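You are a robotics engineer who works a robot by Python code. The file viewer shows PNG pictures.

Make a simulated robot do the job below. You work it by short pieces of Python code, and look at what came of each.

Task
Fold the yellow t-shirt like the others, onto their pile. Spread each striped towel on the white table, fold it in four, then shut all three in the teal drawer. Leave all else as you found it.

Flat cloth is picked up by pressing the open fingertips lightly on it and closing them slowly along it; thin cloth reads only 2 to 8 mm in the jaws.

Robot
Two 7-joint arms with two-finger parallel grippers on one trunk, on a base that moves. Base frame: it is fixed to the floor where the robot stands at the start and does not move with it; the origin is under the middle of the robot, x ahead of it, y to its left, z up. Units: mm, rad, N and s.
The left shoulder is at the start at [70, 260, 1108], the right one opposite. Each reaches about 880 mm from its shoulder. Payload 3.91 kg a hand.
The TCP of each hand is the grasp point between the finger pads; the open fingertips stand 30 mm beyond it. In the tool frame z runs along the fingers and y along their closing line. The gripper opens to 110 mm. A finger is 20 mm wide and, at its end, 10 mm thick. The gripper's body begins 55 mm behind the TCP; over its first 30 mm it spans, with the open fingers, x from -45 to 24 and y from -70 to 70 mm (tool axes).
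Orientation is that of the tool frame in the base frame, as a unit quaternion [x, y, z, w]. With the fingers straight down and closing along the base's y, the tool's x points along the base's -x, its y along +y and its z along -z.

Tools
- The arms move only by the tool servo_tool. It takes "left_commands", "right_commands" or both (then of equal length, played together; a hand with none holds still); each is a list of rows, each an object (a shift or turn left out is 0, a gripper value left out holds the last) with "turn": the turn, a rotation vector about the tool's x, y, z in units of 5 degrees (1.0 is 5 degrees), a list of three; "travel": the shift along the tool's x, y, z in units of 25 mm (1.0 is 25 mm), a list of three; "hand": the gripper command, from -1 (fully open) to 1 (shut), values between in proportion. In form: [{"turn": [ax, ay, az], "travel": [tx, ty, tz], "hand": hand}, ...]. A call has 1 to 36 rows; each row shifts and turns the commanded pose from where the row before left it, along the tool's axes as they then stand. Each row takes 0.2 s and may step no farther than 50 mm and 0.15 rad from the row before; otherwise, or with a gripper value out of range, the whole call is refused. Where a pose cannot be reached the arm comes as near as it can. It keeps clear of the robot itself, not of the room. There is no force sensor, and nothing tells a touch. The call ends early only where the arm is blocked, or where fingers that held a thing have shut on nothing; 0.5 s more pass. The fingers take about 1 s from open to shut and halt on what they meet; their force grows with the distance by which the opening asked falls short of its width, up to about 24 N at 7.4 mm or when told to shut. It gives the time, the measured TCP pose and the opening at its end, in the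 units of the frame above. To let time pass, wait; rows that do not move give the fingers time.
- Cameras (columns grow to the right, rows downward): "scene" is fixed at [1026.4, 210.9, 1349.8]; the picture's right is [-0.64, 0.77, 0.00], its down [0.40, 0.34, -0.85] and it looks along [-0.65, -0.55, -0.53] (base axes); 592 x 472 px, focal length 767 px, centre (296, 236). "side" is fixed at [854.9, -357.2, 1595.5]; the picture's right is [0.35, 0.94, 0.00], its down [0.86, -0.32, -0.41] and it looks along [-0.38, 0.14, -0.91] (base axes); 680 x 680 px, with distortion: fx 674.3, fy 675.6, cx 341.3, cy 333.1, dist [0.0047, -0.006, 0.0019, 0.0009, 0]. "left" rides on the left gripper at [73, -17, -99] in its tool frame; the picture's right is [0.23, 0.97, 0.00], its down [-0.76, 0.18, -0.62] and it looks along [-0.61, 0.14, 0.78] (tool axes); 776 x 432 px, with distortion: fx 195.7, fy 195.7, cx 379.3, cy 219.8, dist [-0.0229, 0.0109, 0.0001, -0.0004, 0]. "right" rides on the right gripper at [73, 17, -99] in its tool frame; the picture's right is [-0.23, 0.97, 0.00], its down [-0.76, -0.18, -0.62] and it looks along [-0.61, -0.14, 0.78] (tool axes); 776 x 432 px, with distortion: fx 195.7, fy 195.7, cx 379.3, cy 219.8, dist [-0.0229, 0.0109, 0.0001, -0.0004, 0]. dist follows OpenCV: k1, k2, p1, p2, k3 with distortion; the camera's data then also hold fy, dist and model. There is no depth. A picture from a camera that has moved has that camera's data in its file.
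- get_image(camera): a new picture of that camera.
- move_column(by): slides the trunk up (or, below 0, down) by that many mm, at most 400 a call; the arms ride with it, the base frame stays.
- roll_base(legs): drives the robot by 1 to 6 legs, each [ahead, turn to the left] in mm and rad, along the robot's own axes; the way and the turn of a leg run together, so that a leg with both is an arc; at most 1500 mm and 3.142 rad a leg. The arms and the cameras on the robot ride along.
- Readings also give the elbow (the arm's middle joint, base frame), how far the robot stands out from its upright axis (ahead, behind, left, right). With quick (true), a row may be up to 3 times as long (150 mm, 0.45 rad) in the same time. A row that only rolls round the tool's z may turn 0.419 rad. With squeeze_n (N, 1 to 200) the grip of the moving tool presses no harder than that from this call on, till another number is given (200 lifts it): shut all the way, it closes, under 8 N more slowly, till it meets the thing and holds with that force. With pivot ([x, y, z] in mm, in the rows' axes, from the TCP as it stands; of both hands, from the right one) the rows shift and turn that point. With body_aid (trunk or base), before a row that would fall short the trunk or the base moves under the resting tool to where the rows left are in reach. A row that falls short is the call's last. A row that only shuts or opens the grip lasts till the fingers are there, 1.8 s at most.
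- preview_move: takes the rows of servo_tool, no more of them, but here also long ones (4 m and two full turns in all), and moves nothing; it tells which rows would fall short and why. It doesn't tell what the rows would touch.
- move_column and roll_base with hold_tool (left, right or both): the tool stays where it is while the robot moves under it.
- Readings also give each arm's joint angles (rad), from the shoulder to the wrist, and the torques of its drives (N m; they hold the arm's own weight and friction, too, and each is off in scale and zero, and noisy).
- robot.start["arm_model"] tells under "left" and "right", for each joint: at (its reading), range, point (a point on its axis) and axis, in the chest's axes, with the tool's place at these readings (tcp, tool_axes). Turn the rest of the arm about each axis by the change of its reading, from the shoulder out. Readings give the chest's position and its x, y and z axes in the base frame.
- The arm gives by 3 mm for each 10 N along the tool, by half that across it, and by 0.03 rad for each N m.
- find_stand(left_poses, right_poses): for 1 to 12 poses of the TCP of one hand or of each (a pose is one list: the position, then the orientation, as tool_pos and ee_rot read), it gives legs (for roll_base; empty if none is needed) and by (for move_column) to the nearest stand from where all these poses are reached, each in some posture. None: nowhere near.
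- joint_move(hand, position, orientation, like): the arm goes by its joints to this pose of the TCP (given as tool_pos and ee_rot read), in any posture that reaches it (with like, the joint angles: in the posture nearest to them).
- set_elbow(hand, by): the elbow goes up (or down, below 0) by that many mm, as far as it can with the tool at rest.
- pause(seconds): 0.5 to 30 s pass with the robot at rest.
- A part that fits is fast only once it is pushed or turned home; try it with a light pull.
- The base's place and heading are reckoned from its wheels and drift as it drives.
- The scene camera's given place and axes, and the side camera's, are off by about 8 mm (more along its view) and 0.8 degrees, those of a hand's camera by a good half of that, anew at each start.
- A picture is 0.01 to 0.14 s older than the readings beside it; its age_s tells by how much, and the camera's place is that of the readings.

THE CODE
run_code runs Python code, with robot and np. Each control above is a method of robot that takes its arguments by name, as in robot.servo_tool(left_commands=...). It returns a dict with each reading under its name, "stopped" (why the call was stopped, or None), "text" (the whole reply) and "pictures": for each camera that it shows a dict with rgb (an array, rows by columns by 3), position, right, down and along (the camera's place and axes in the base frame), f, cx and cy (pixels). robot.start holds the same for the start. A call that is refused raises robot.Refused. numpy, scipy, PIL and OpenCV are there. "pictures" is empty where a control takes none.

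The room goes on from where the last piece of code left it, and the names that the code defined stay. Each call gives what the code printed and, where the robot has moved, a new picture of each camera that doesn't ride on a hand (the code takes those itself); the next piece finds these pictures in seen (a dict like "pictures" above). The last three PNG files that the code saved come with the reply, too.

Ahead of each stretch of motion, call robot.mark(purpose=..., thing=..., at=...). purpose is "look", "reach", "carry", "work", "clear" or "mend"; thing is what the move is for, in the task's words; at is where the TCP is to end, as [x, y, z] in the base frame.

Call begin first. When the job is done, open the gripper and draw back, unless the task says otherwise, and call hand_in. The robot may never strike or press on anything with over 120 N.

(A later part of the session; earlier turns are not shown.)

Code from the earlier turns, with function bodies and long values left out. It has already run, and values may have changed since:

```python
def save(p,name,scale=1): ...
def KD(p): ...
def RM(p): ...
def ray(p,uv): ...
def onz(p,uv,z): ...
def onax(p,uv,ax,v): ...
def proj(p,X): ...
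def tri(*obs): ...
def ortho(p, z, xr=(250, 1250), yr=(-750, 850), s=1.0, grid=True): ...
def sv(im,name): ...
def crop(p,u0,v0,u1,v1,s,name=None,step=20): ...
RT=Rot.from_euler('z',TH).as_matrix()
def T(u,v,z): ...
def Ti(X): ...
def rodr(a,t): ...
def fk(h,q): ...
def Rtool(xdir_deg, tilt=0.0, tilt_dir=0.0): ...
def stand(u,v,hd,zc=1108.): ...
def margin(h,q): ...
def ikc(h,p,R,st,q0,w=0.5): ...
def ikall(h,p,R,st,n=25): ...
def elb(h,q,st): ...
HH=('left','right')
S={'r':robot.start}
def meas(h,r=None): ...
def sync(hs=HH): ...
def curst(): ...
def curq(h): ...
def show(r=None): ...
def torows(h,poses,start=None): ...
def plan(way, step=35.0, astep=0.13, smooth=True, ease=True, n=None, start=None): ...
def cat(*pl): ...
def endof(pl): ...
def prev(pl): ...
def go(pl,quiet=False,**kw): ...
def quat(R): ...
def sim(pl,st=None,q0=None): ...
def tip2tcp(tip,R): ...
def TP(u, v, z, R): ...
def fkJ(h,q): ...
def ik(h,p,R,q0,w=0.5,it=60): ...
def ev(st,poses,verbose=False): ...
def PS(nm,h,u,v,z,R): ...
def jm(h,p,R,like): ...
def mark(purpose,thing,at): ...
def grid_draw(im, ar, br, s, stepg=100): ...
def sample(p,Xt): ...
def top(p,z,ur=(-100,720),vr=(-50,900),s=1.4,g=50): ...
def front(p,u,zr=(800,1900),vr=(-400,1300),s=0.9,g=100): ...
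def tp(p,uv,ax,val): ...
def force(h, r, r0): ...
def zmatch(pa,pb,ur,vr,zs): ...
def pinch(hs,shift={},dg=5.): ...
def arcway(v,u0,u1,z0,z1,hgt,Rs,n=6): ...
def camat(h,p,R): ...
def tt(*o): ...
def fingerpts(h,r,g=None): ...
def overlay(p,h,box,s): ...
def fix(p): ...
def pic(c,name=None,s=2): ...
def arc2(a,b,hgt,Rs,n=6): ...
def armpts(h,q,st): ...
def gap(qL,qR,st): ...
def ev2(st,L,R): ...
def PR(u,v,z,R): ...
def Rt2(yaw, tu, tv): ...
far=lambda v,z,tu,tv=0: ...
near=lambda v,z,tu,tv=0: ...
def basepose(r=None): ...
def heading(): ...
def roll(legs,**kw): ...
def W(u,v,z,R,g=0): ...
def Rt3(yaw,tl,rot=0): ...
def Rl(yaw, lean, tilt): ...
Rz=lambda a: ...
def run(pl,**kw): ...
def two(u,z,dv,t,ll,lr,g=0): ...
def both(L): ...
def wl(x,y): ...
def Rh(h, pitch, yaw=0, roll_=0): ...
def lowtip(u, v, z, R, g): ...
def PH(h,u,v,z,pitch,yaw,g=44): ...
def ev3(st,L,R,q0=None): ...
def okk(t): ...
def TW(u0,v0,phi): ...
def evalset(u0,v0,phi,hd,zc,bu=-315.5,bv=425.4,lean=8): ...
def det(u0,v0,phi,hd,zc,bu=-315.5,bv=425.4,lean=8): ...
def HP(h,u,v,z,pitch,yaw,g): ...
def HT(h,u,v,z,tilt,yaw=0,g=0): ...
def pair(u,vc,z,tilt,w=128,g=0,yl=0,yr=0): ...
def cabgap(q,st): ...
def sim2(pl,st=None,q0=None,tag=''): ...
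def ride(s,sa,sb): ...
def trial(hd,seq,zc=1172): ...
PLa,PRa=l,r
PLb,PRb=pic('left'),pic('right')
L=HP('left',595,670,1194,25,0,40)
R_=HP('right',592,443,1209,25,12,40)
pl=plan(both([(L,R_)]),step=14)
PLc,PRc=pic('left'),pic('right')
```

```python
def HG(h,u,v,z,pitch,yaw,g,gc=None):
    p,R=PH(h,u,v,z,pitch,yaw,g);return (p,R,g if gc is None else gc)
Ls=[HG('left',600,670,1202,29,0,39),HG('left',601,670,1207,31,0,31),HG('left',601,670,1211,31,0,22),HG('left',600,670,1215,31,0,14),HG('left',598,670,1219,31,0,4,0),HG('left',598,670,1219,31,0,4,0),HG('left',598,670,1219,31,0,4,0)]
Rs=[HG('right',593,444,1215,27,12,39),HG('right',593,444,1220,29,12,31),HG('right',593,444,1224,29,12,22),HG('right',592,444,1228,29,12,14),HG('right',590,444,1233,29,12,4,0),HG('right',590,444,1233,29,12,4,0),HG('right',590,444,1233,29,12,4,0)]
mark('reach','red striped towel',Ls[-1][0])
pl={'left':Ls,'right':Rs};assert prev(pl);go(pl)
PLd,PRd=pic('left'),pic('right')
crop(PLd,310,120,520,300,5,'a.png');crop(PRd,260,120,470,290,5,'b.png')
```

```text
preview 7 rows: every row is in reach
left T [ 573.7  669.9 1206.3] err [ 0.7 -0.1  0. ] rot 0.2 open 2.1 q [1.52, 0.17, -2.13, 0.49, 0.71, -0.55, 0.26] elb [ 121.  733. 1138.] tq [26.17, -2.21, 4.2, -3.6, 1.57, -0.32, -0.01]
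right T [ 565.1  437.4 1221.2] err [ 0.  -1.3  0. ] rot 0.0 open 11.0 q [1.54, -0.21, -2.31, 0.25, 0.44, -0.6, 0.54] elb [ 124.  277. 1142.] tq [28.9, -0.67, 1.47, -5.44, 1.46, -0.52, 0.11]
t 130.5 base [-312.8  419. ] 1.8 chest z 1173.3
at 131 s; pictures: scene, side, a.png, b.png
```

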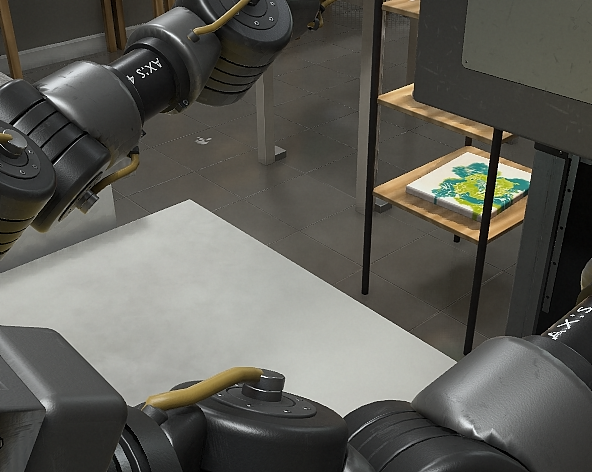

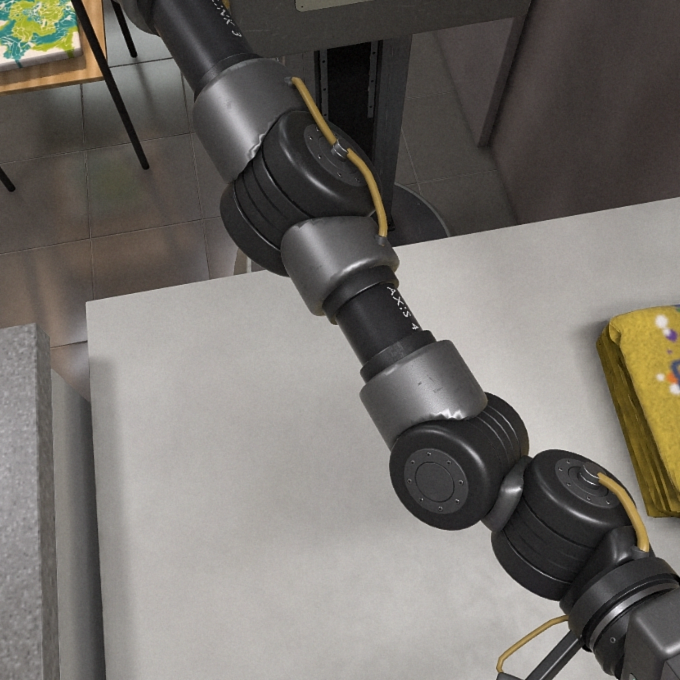

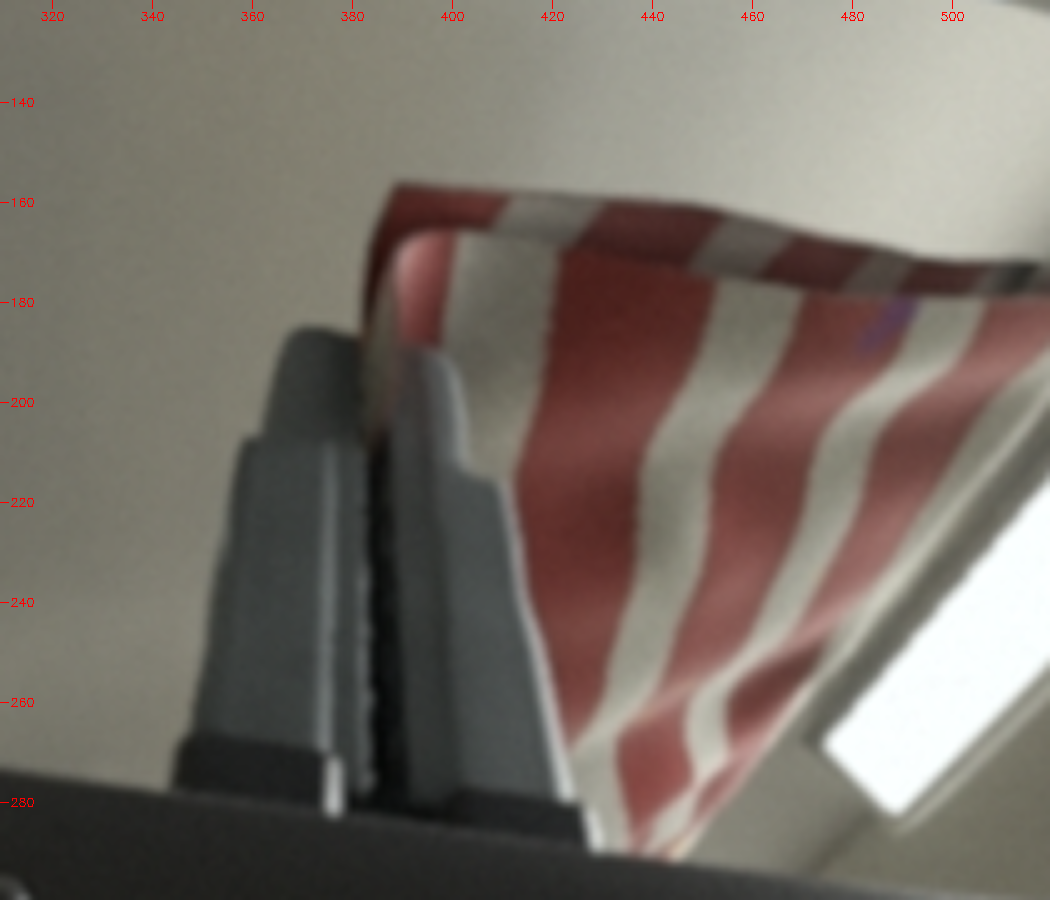

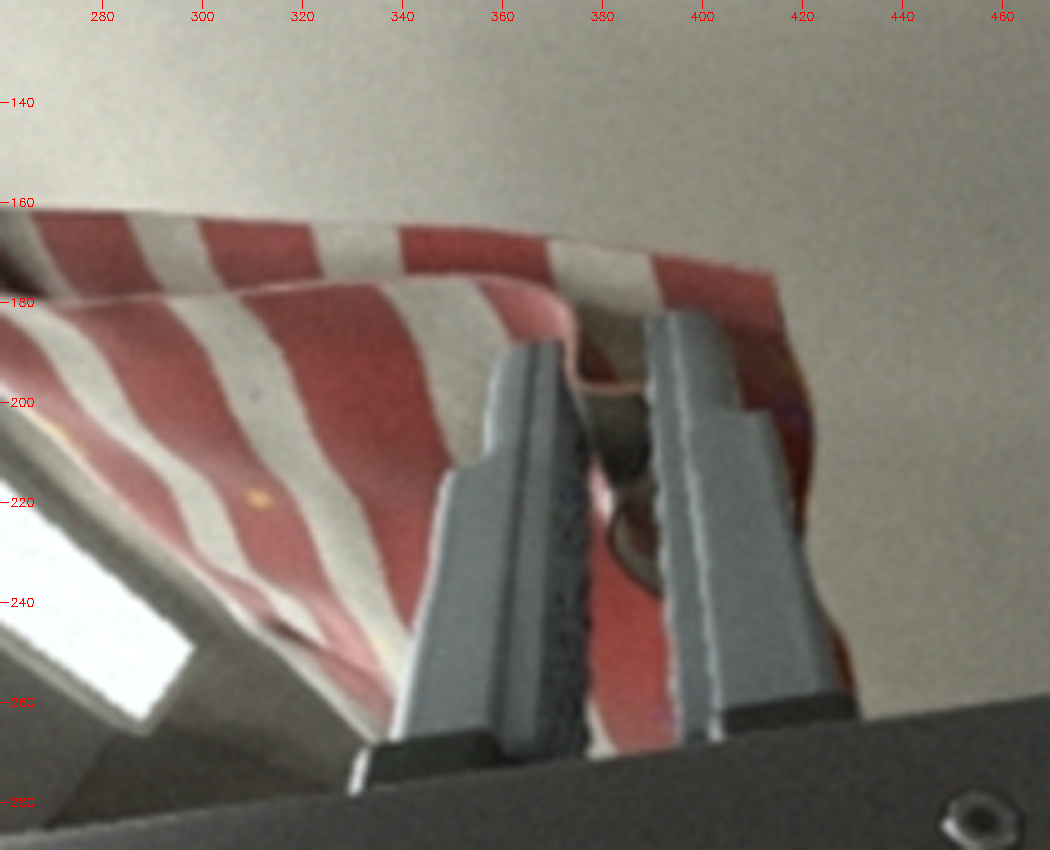

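```python
def HT(h,u,v,z,tilt,yaw=0,g=0):
    R=Rz(yaw)@Rtool(90 if h=='left' else -90,tilt,0);return (T(u,v,z)-30*R[:,2],R,g)
def pair(u,vc,z,tilt,w=116,g=0,yl=0,yr=0): return (HT('left',u,vc+w,z,tilt,yl,g),HT('right',u,vc-w,z,tilt,yr,g))
seq=[pair(545,548,1270,88,w=114,yr=18,yl=-4),pair(455,525,1325,62,yr=25,yl=-8),pair(335,495,1345,48,yr=28,yl=-10)]
mark('carry','red striped towel',seq[-1][0][0])
pl=plan(both(seq),step=32);sim2(pl);run(pl)
l=pic('left');r=pic('right');save(l,'a.png',1.4);save(r,'b.png',1.4)
```

```text
cab 62 gap 148 | l e0 m0.38(j5) [2.57, 0.38, -2.0, 1.45, -1.08, 0.27, 0.97] elb[-50, 804, 1471] | r e0 m0.28(j2) [2.47, 0.28, -1.82, 1.36, -1.07, 0.3, 0.84] elb[4, 97, 1459]
preview 13 rows: every row is in reach
left T [ 314.4  613.9 1364.9] err [ 1.3 -0.9 -0.2] rot 0.2 open 2.1 q [2.44, 0.4, -1.75, 1.39, -1.3, 0.15, 0.87] elb [ -22.  811. 1446.] tq [15.54, -4.43, 6.09, -3.99, 0.91, -0.61, -0.15]
right T [ 315.4  367.1 1365. ] err [ 0.  -1.5 -0.1] rot 0.3 open 9.7 q [2.38, 0.28, -1.63, 1.31, -1.24, 0.21, 0.75] elb [  25.   95. 1440.] tq [20.32, -0.04, 5.15, -4.25, 1.19, -0.57, 0.09]
t 133.8 base [-312.8  419. ] 1.8 chest z 1173.2
at 135 s; pictures: scene, side, a.png, b.png
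```

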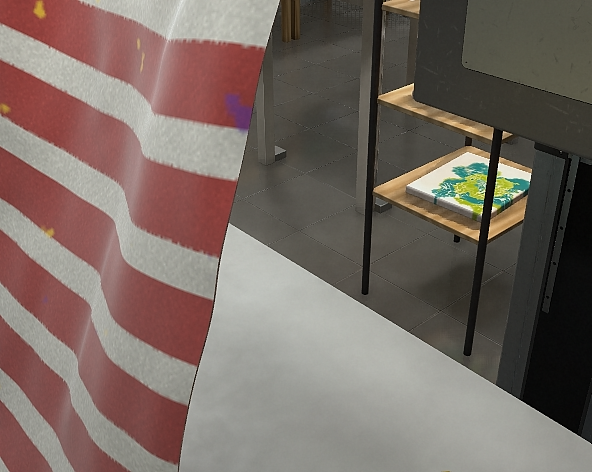

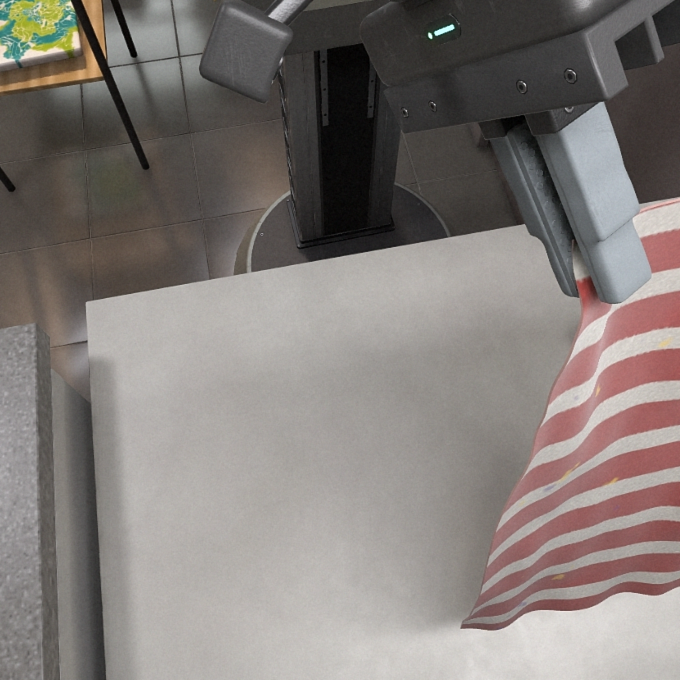

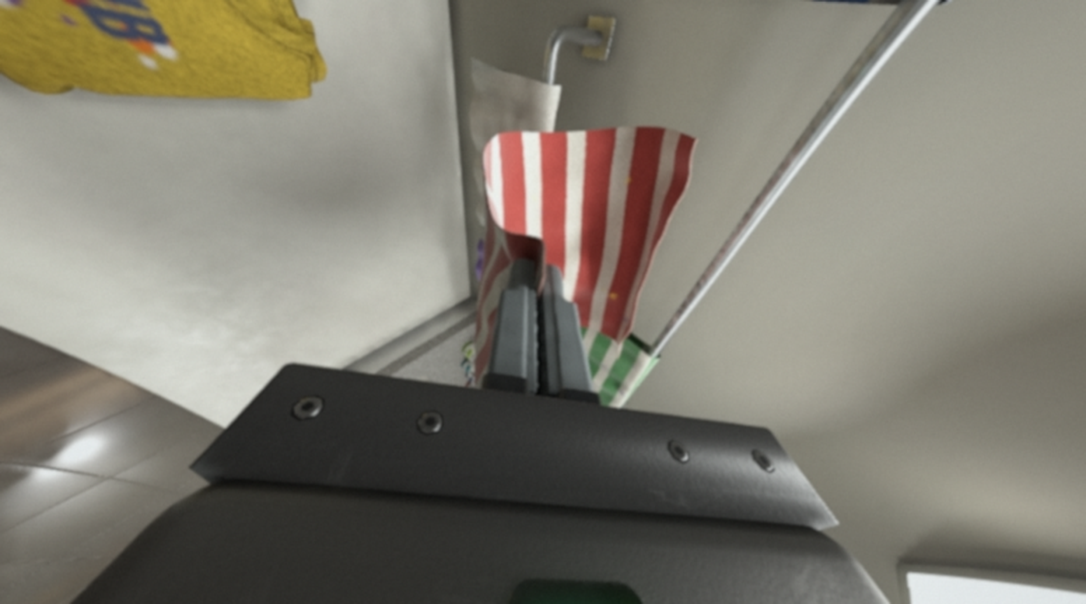

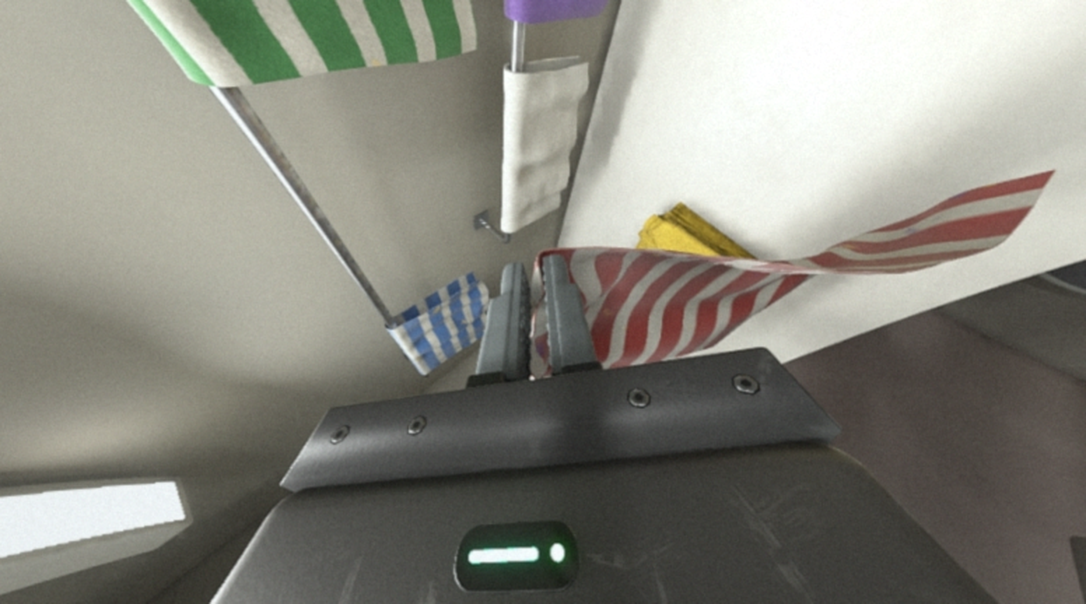

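```python
l=pic('left');r=pic('right');s_=pic('side');save(l,'a.png',1.4);save(r,'b.png',1.4);save(s_,'c.png',1.2)
print(l['r']['t'],r['r']['t'])
```

```text
133.8 133.8
at 140 s; pictures: a.png, b.png, c.png
```

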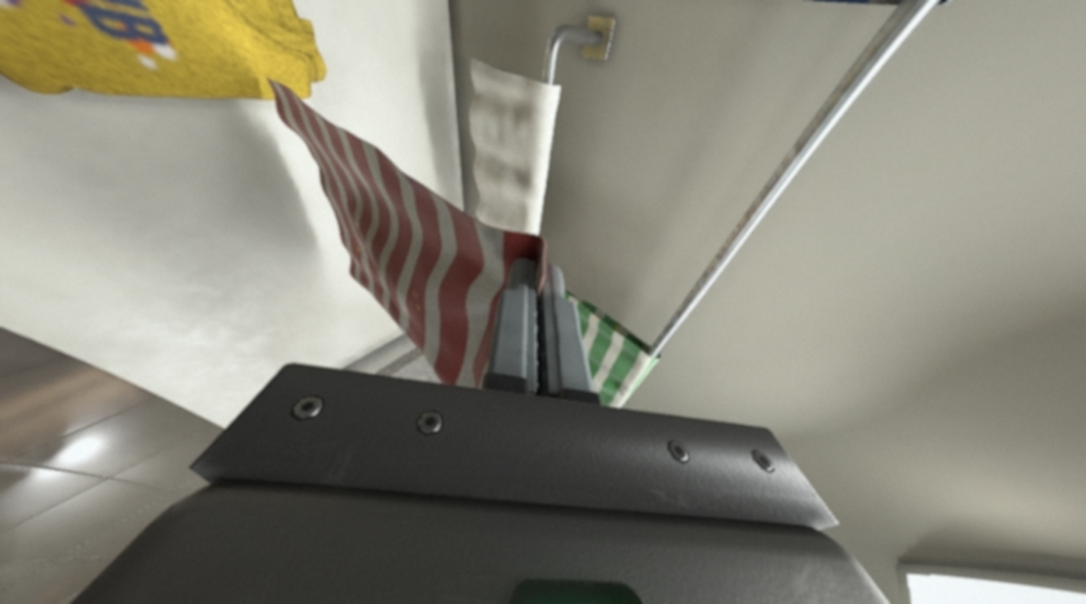

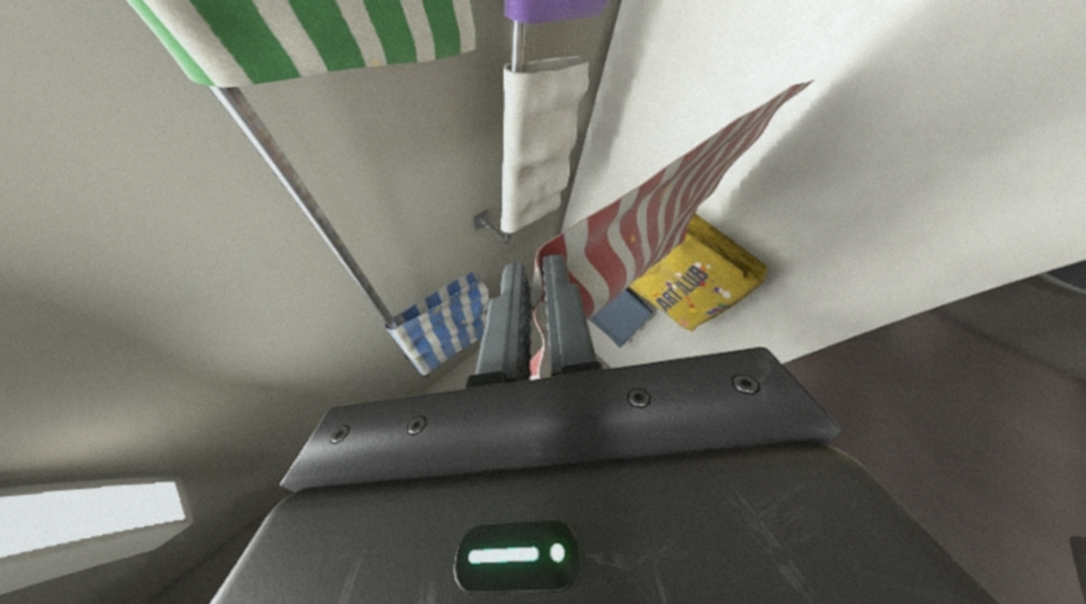

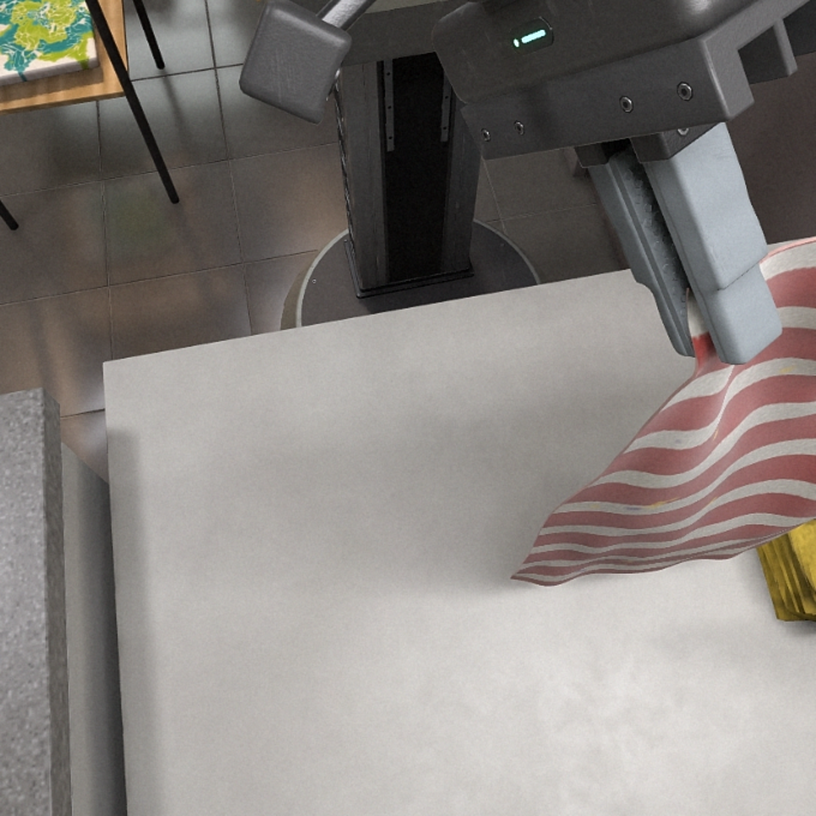

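```python
l=pic('left');r=pic('right');s_=pic('side')
crop(l,170,30,290,230,5,'a.png');crop(r,470,30,610,200,5,'b.png');crop(s_,400,420,680,520,4,'c.png')
PH1=(l,r,s_)
```

```text
at 140 s; pictures: a.png, b.png, c.png
```

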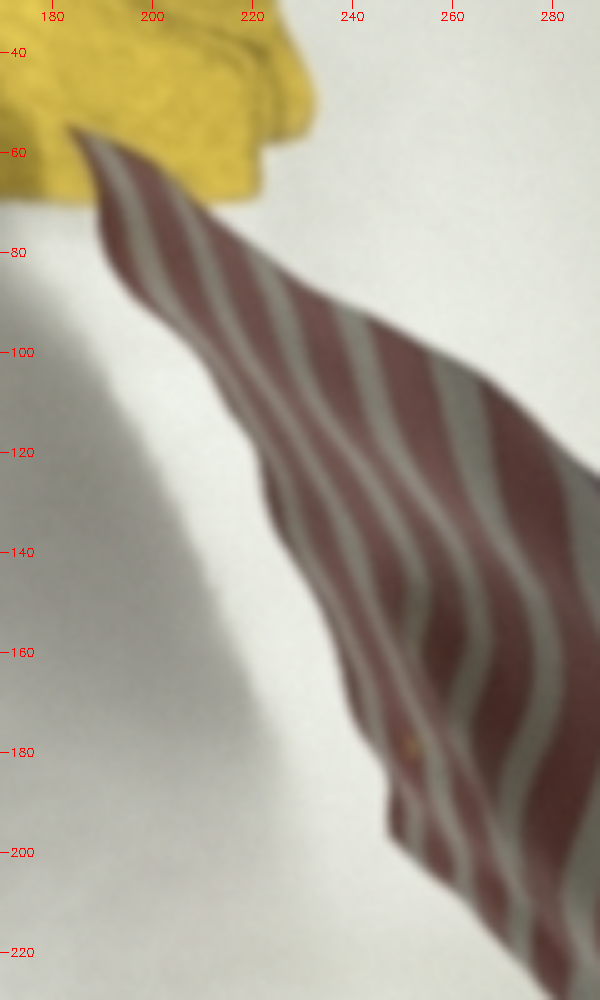

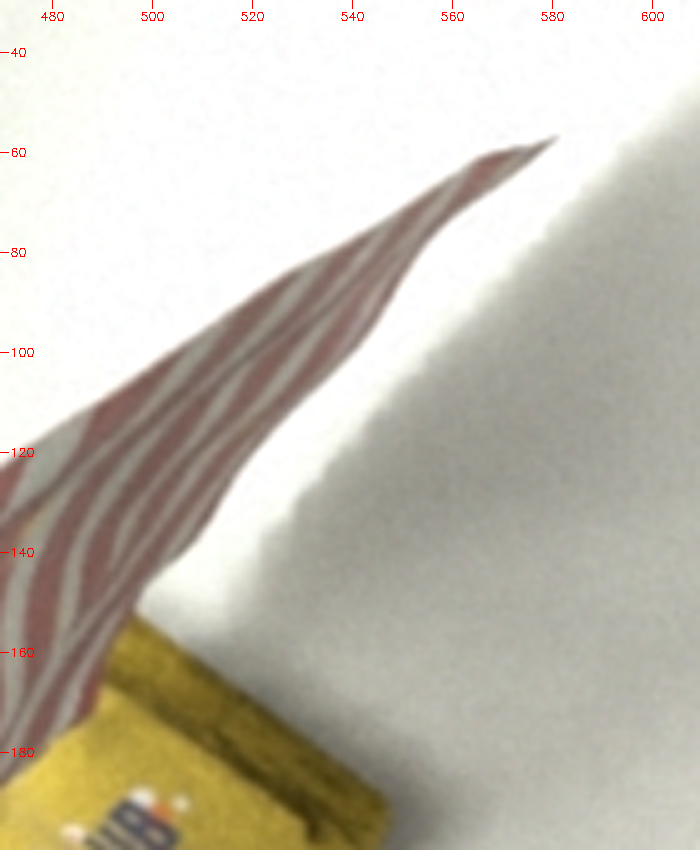

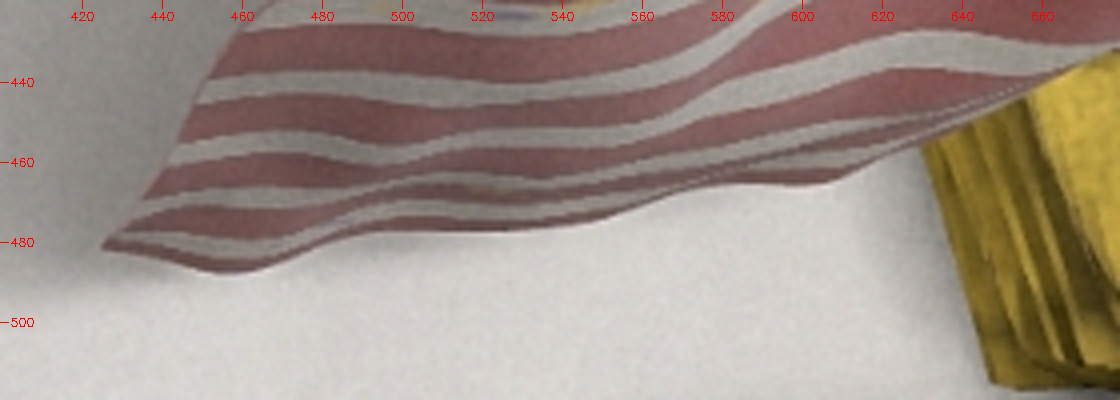

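```python
print('R corner',tt((l,(247,197)),(r,(581,56.5))),tt((l,(247,197)),(r,(581,56.5)),(s_,(425,481))))
print('L corner',tt((l,(183,54.5)),(r,(487,172))),[tp(l,(183,54.5),2,z).round() for z in (900,915,930)])
for h in HH:
    p,R=meas(h);print(h,Ti(p+30*R[:,2]).round())
```

```text
R corner (array([323., 355., 937.]), [0.0, 0.0]) (array([325., 353., 933.]), [1.3, 2.7, 2.9])
L corner (array([332., 624., 903.]), [3.7, 3.7]) [array([336., 624., 900.]), array([334., 626., 915.]), array([331., 628., 930.])]
left [ 336.  610. 1345.]
right [ 335.  377. 1345.]
at 140 s; pictures: none, as the robot has not moved
```

```python
def pair2(u,vc,z,tilt,w=120,du=0,dz=0,yl=0,yr=0,g=0): return (HT('left',u,vc+w,z,tilt,yl,g),HT('right',u+du,vc-w,z+dz,tilt,yr,g))
seq=[pair2(440,440,1325,58,118,0,-4,-8,20),pair2(505,402,1280,66,120,0,-10,-6,14),pair2(480,400,1222,64,120,2,-9,-5,12),pair2(390,400,1135,52,121,4,-7,-4,10),pair2(275,400,1025,36,121,6,-5,-2,6),pair2(165,400,920,20,121,8,-3,0,2),pair2(92,400,850,10,121,10,0),pair2(62,400,828,6,121,10,0)]
mark('carry','red striped towel',seq[-1][0][0])
pl=plan(both(seq),step=28);sim2(pl);run(pl)
l=pic('left');r=pic('right');s_=pic('side');save(l,'a.png',1.4);save(r,'b.png',1.4);sv(top(s_,826,(-50,620),(100,700),1.5),'c.png')
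```

```text
cab 85 gap 103 | l e0 m0.27(j4) [1.85, 0.05, -2.16, 2.25, -1.0, -0.2, 2.05] elb[116, 689, 1261] | r e0 m0.17(j4) [1.83, 0.25, -2.18, 2.34, -1.04, -0.27, 2.0] elb[130, 105, 1252]
preview 31 rows: every row is in reach
left T [ 58.6 519.7 857.9] err [-0.3 -1.3  0.1] rot 0.2 open 2.1 q [1.75, 0.1, -2.02, 2.24, -1.17, -0.2, 2.04] elb [ 121.  707. 1228.] tq [17.32, -0.39, 6.32, 0.77, -0.07, -0.18, -0.16]
right T [ 68.  278.5 857.5] err [-0.9 -0.5 -0.3] rot 0.1 open 2.1 q [1.75, 0.3, -2.06, 2.34, -1.18, -0.26, 2.0] elb [ 132.   89. 1225.] tq [19.81, 0.35, 5.15, 0.25, -0.16, -0.17, 0.04]
t 146.6 base [-312.8  419. ] 1.8 chest z 1173.4
at 147 s; pictures: scene, side, a.png, b.png, c.png
```

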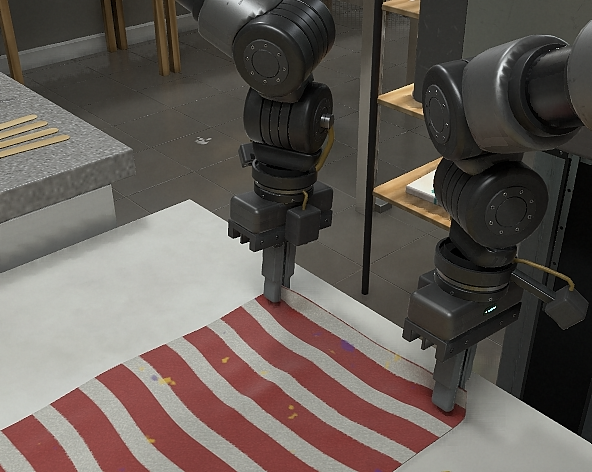

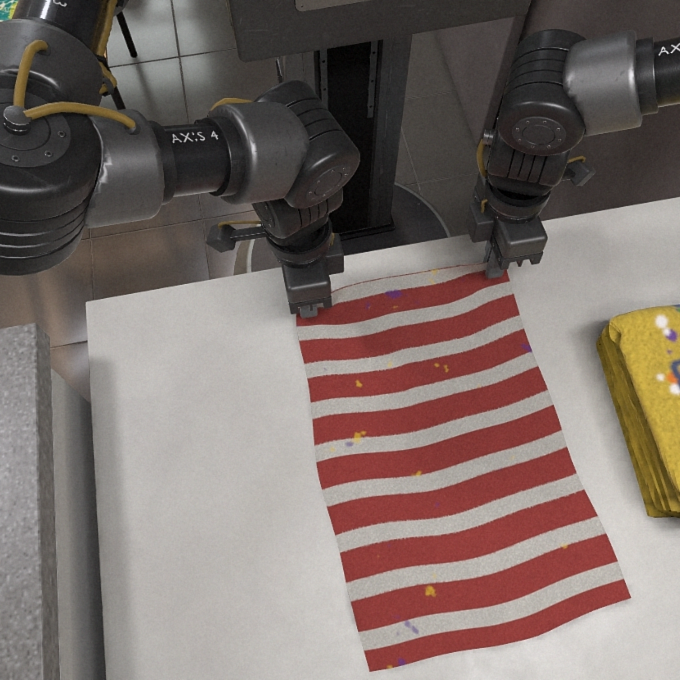

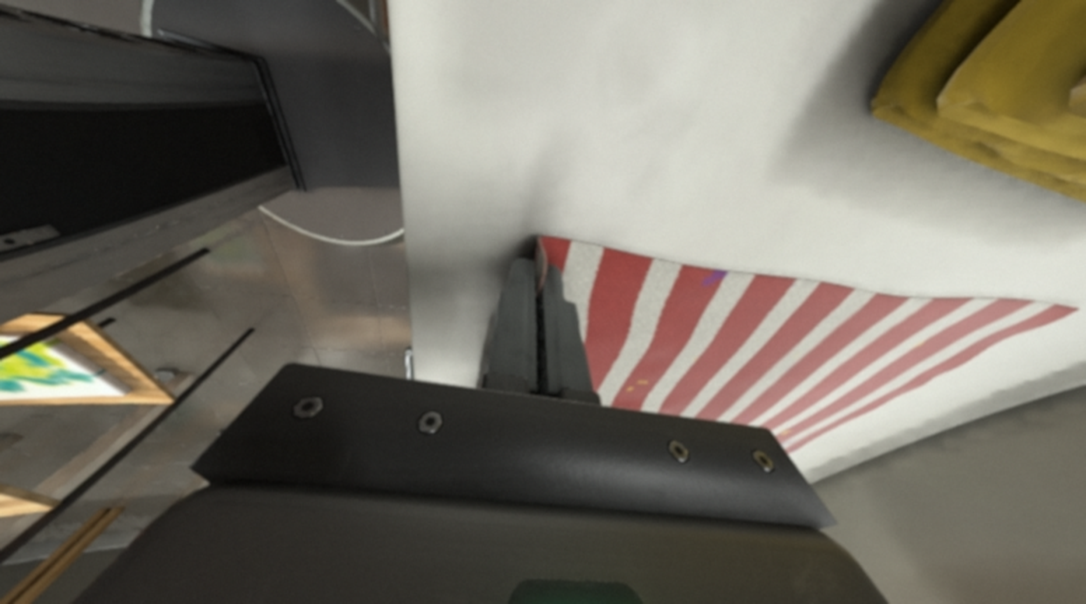

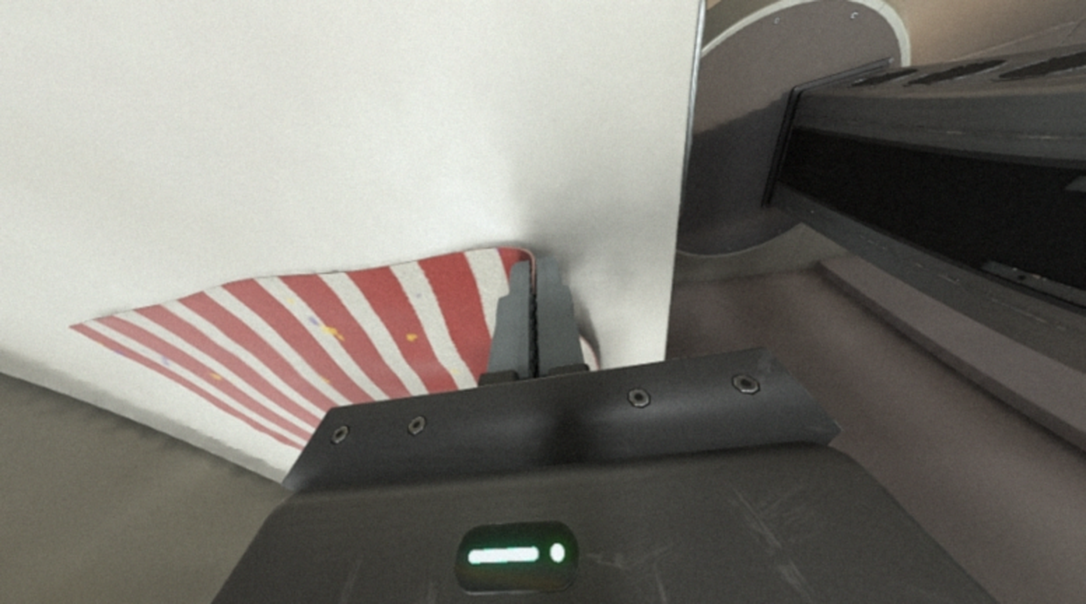

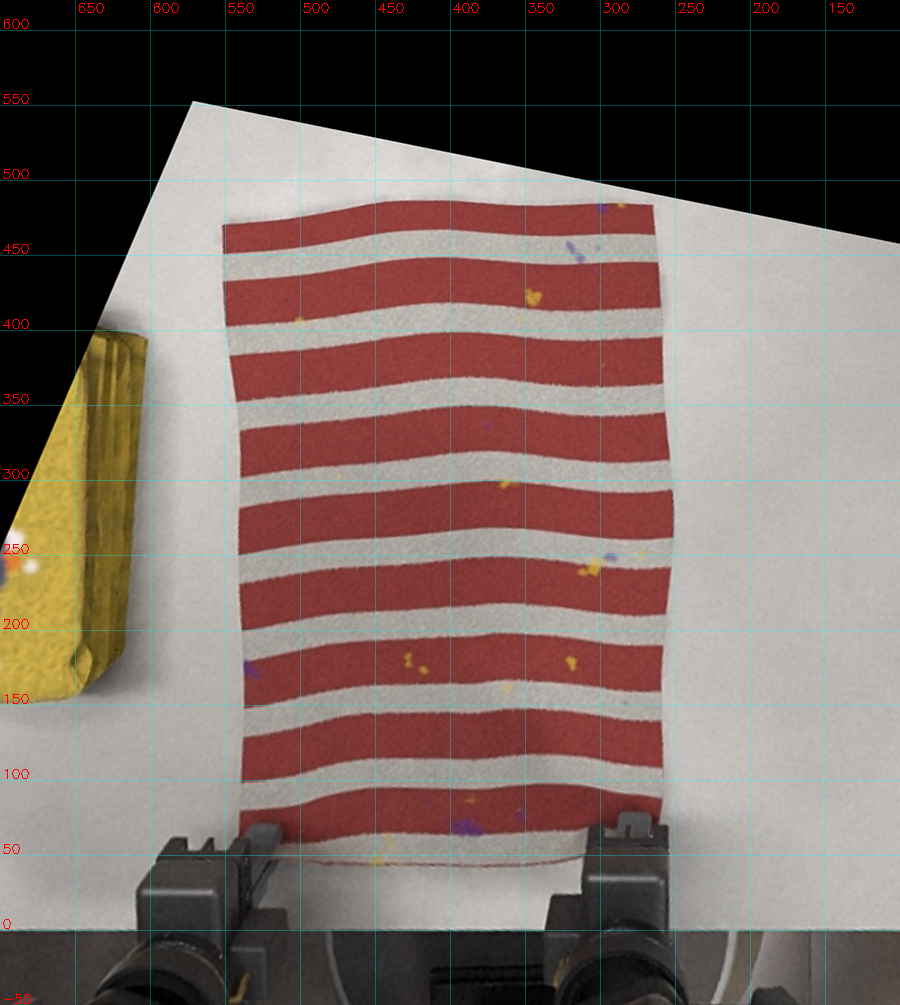

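```python
seq=[pair2(62,400,828,6,121,10,0,g=16),pair2(54,400,830,4,121,10,0,g=17),pair2(38,400,836,0,121,8,0,g=19),pair2(30,400,852,-4,123,8,0,g=28),pair2(34,400,880,-5,124,8,0,g=34)]
mark('clear','red striped towel',seq[-1][0][0])
pl={'left':[seq[0][0]]+[x[0] for x in seq],'right':[seq[0][1]]+[x[1] for x in seq]};sim2(pl);run(pl)
S['r']=robot.pause(seconds=0.8)
l=pic('left');r=pic('right');s_=pic('side');sv(np.vstack([top(l,824,(-20,180),(400,640),3.5,20),top(r,824,(-20,180),(160,400),3.5,20)]),'a.png');sv(top(s_,826,(-50,620),(100,700),1.5),'c.png')
```

```text
cab 171 gap 103 | l e0 m0.25(j4) [1.92, 0.15, -2.02, 2.26, -1.02, 0.11, 2.01] elb[105, 725, 1290] | r e0 m0.15(j4) [1.94, 0.34, -2.08, 2.36, -1.03, 0.07, 1.96] elb[113, 75, 1290]
preview 6 rows: every row is in reach
left T [ 36.  522.4 910.4] err [-0.6 -1.6  0.5] rot 0.1 open 34.0 q [1.86, 0.18, -1.93, 2.26, -1.12, 0.11, 2.0] elb [ 111.  734. 1268.] tq [16.11, -0.3, 6.51, -0.3, 0.09, -0.18, -0.13]
right T [ 44.  275.6 909.9] err [-0.7 -0.4  0. ] rot 0.2 open 33.8 q [1.87, 0.37, -1.98, 2.37, -1.13, 0.07, 1.97] elb [ 117.   65. 1268.] tq [18.39, -1.22, 5.39, -0.39, 0.0, -0.03, 0.06]
t 148.8 base [-312.9  419. ] 1.8 chest z 1172.9
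at 150 s; pictures: scene, side, a.png, c.png
```

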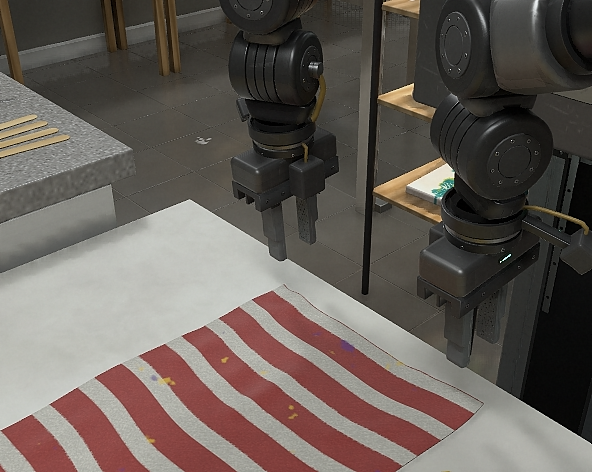

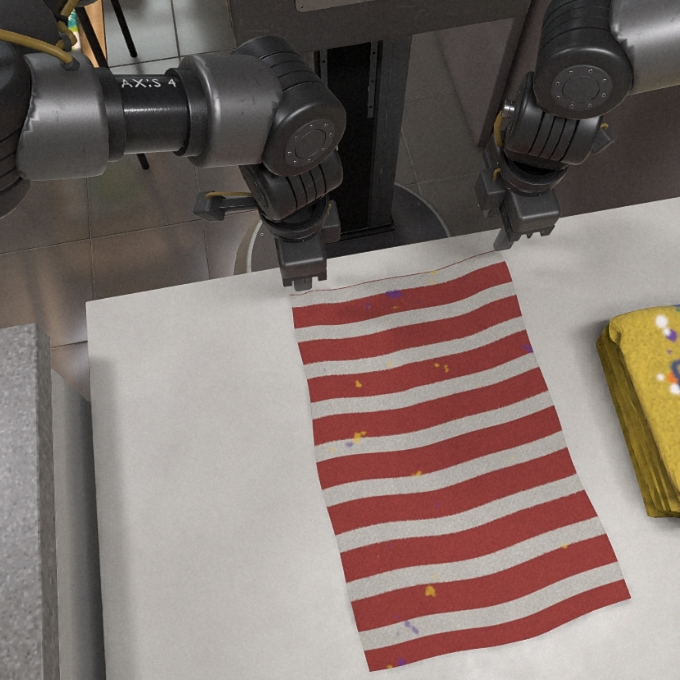

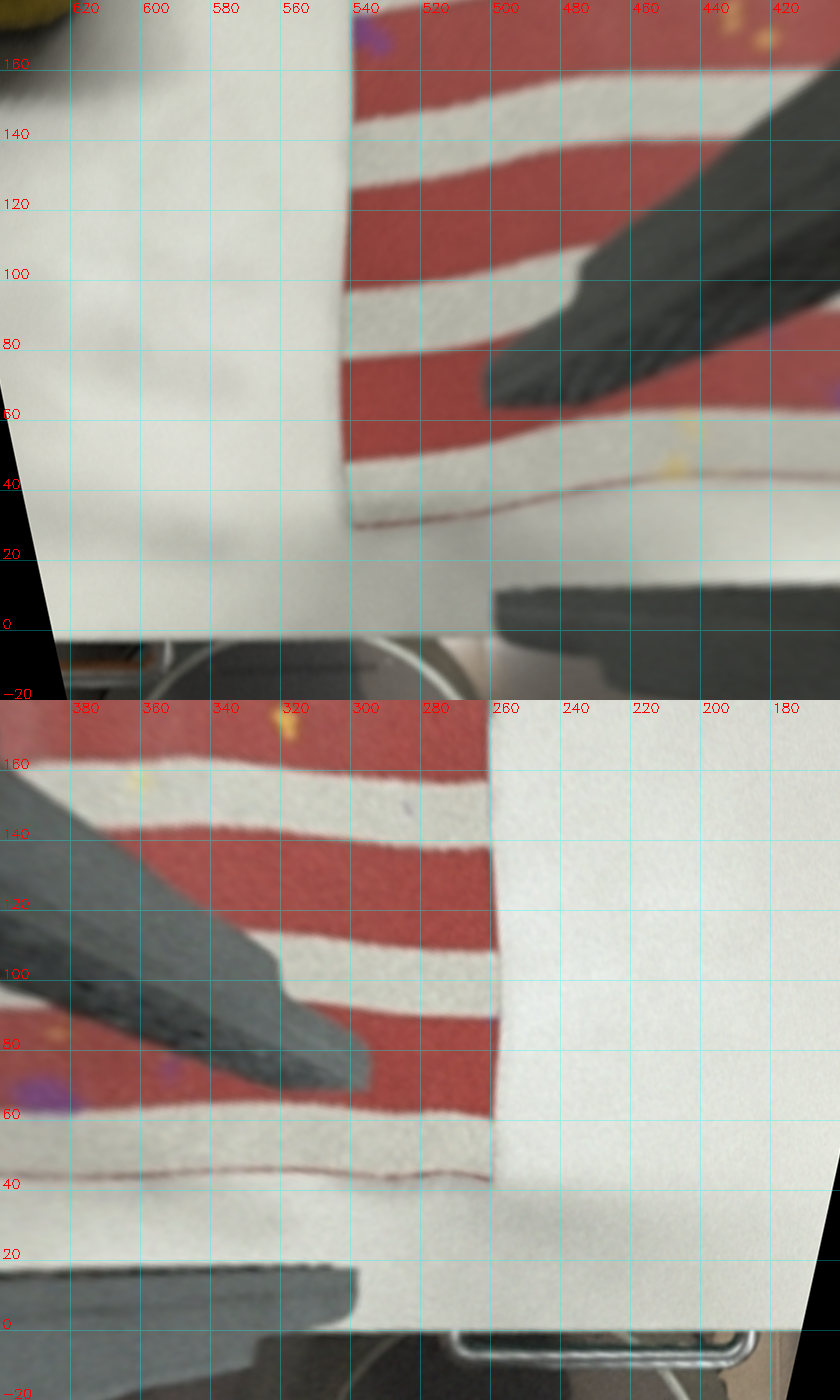

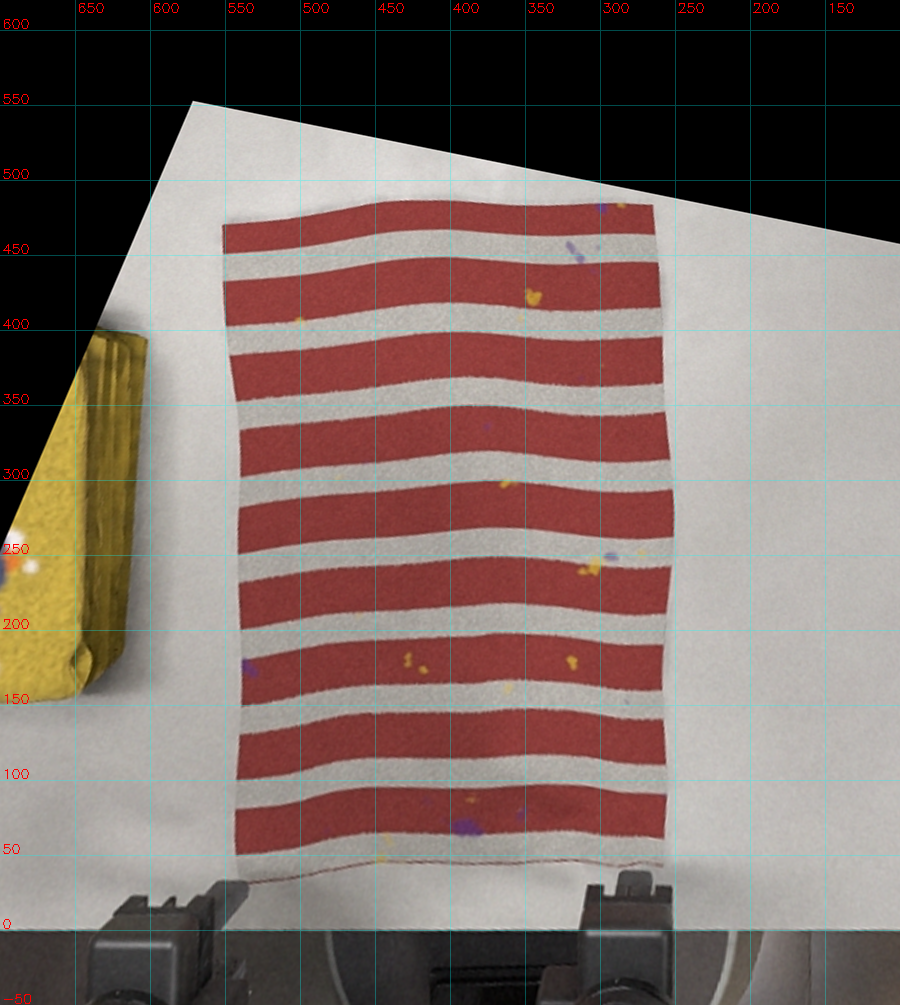

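```python
RL0,RR0=Rtool(90),Rtool(-90)
L=[W(42,526,836,RL0,32),W(42,526,819,RL0,32)];R_=[W(56,275,836,RR0,32),W(56,275,819,RR0,32)]
mark('reach','red striped towel',L[-1][0])
pl=plan({'left':L,'right':R_},step=20);sim2(pl);run(pl)
```

```text
cab 170 gap 119 | l e0 m0.25(j4) [1.78, 0.11, -2.1, 2.23, -1.05, -0.13, 2.0] elb[120, 711, 1235] | r e0 m0.16(j4) [1.78, 0.3, -2.14, 2.31, -1.05, -0.17, 1.93] elb[130, 88, 1234]
preview 5 rows: every row is in reach
left T [ 42.6 524.5 851.3] err [ 0.6 -1.5  2.3] rot 0.2 open 31.1 q [1.74, 0.13, -2.03, 2.23, -1.12, -0.13, 2.0] elb [ 122.  718. 1222.] tq [13.92, -1.06, 5.02, 0.41, 0.06, 0.04, -0.12]
right T [ 55.3 274.3 851.3] err [-0.7 -0.7  2.3] rot 0.5 open 33.8 q [1.74, 0.33, -2.06, 2.32, -1.14, -0.18, 1.95] elb [ 130.   79. 1219.] tq [17.41, -1.0, 3.67, 0.29, 0.24, -0.23, 0.05]
t 151.6 base [-312.9  419. ] 1.8 chest z 1172.8
at 152 s; pictures: scene, side
```

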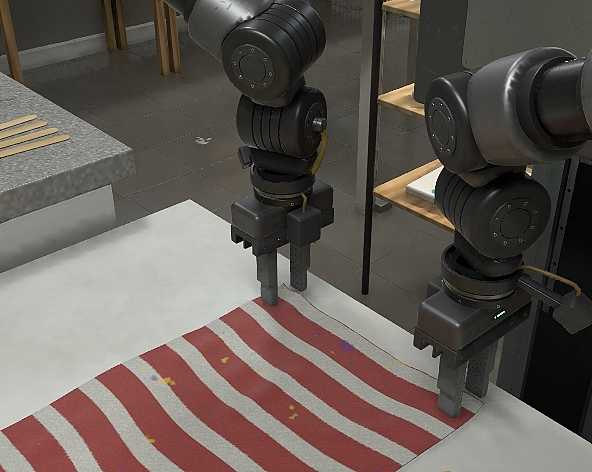

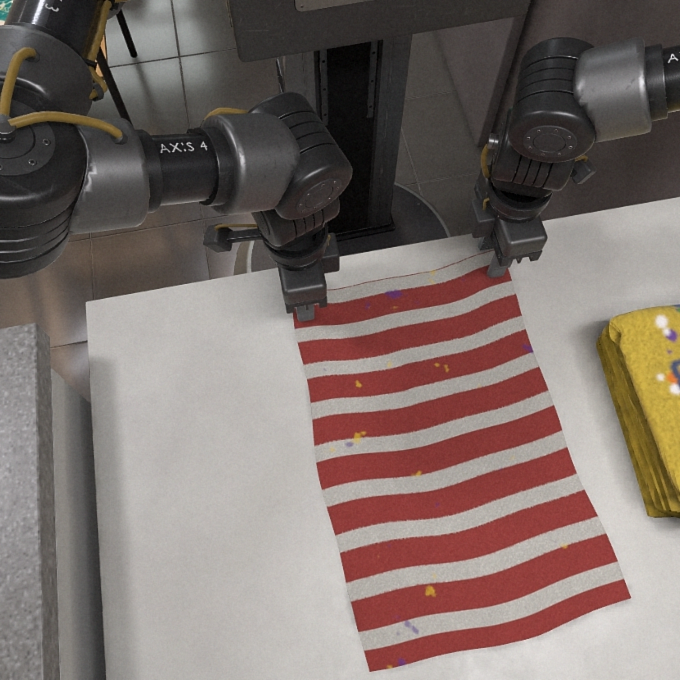

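```python
pl=pinch(HH,{'left':(16,0,0),'right':(16,0,0)});go(pl)
l=pic('left');r=pic('right');sv(np.hstack([crop(l,320,130,460,260,4),crop(r,310,130,450,260,4)]),'a.png')
# reach of the later sideways fold for different depths of the packet
for uf in (265,280,295):
    o=[]
    for hd,v in ((1.8,516),(-10,285),(-14,285)):
        st=stand(-312.9,419,hd,1173);o.append(ev2(st,PR(uf-18,v,820,Rtool(0)),PR(uf-205,v,820,Rtool(0,8,0))))
    print(uf,o)
```

```text
left T [ 55.9 523.9 851.6] err [-0.5 -2.1  2.6] rot 0.2 open 1.6 q [1.74, 0.15, -2.03, 2.18, -1.12, -0.1, 1.94] elb [ 121.  724. 1222.] tq [16.23, -0.5, 5.05, 0.96, -0.54, -0.22, -0.14]
right T [ 68.7 274.8 851.5] err [-1.7 -0.2  2.5] rot 0.1 open 3.9 q [1.74, 0.35, -2.06, 2.27, -1.13, -0.15, 1.88] elb [ 128.   72. 1219.] tq [17.29, 0.0, 2.83, -0.38, -0.7, -0.43, 0.09]
t 153.2 base [-312.9  419. ] 1.8 chest z 1172.7
265 [(0.4, 0.07, 58), (0.16, 0.32, 58), (0.27, 0.39, 58)]
280 [(0.39, 0.08, 58), (0.13, 0.37, 53), (0.26, 0.4, 58)]
295 [(0.39, 0.1, 58), (0.1, 0.41, 43), (0.24, 0.4, 58)]
at 153 s; pictures: scene, side, a.png
```

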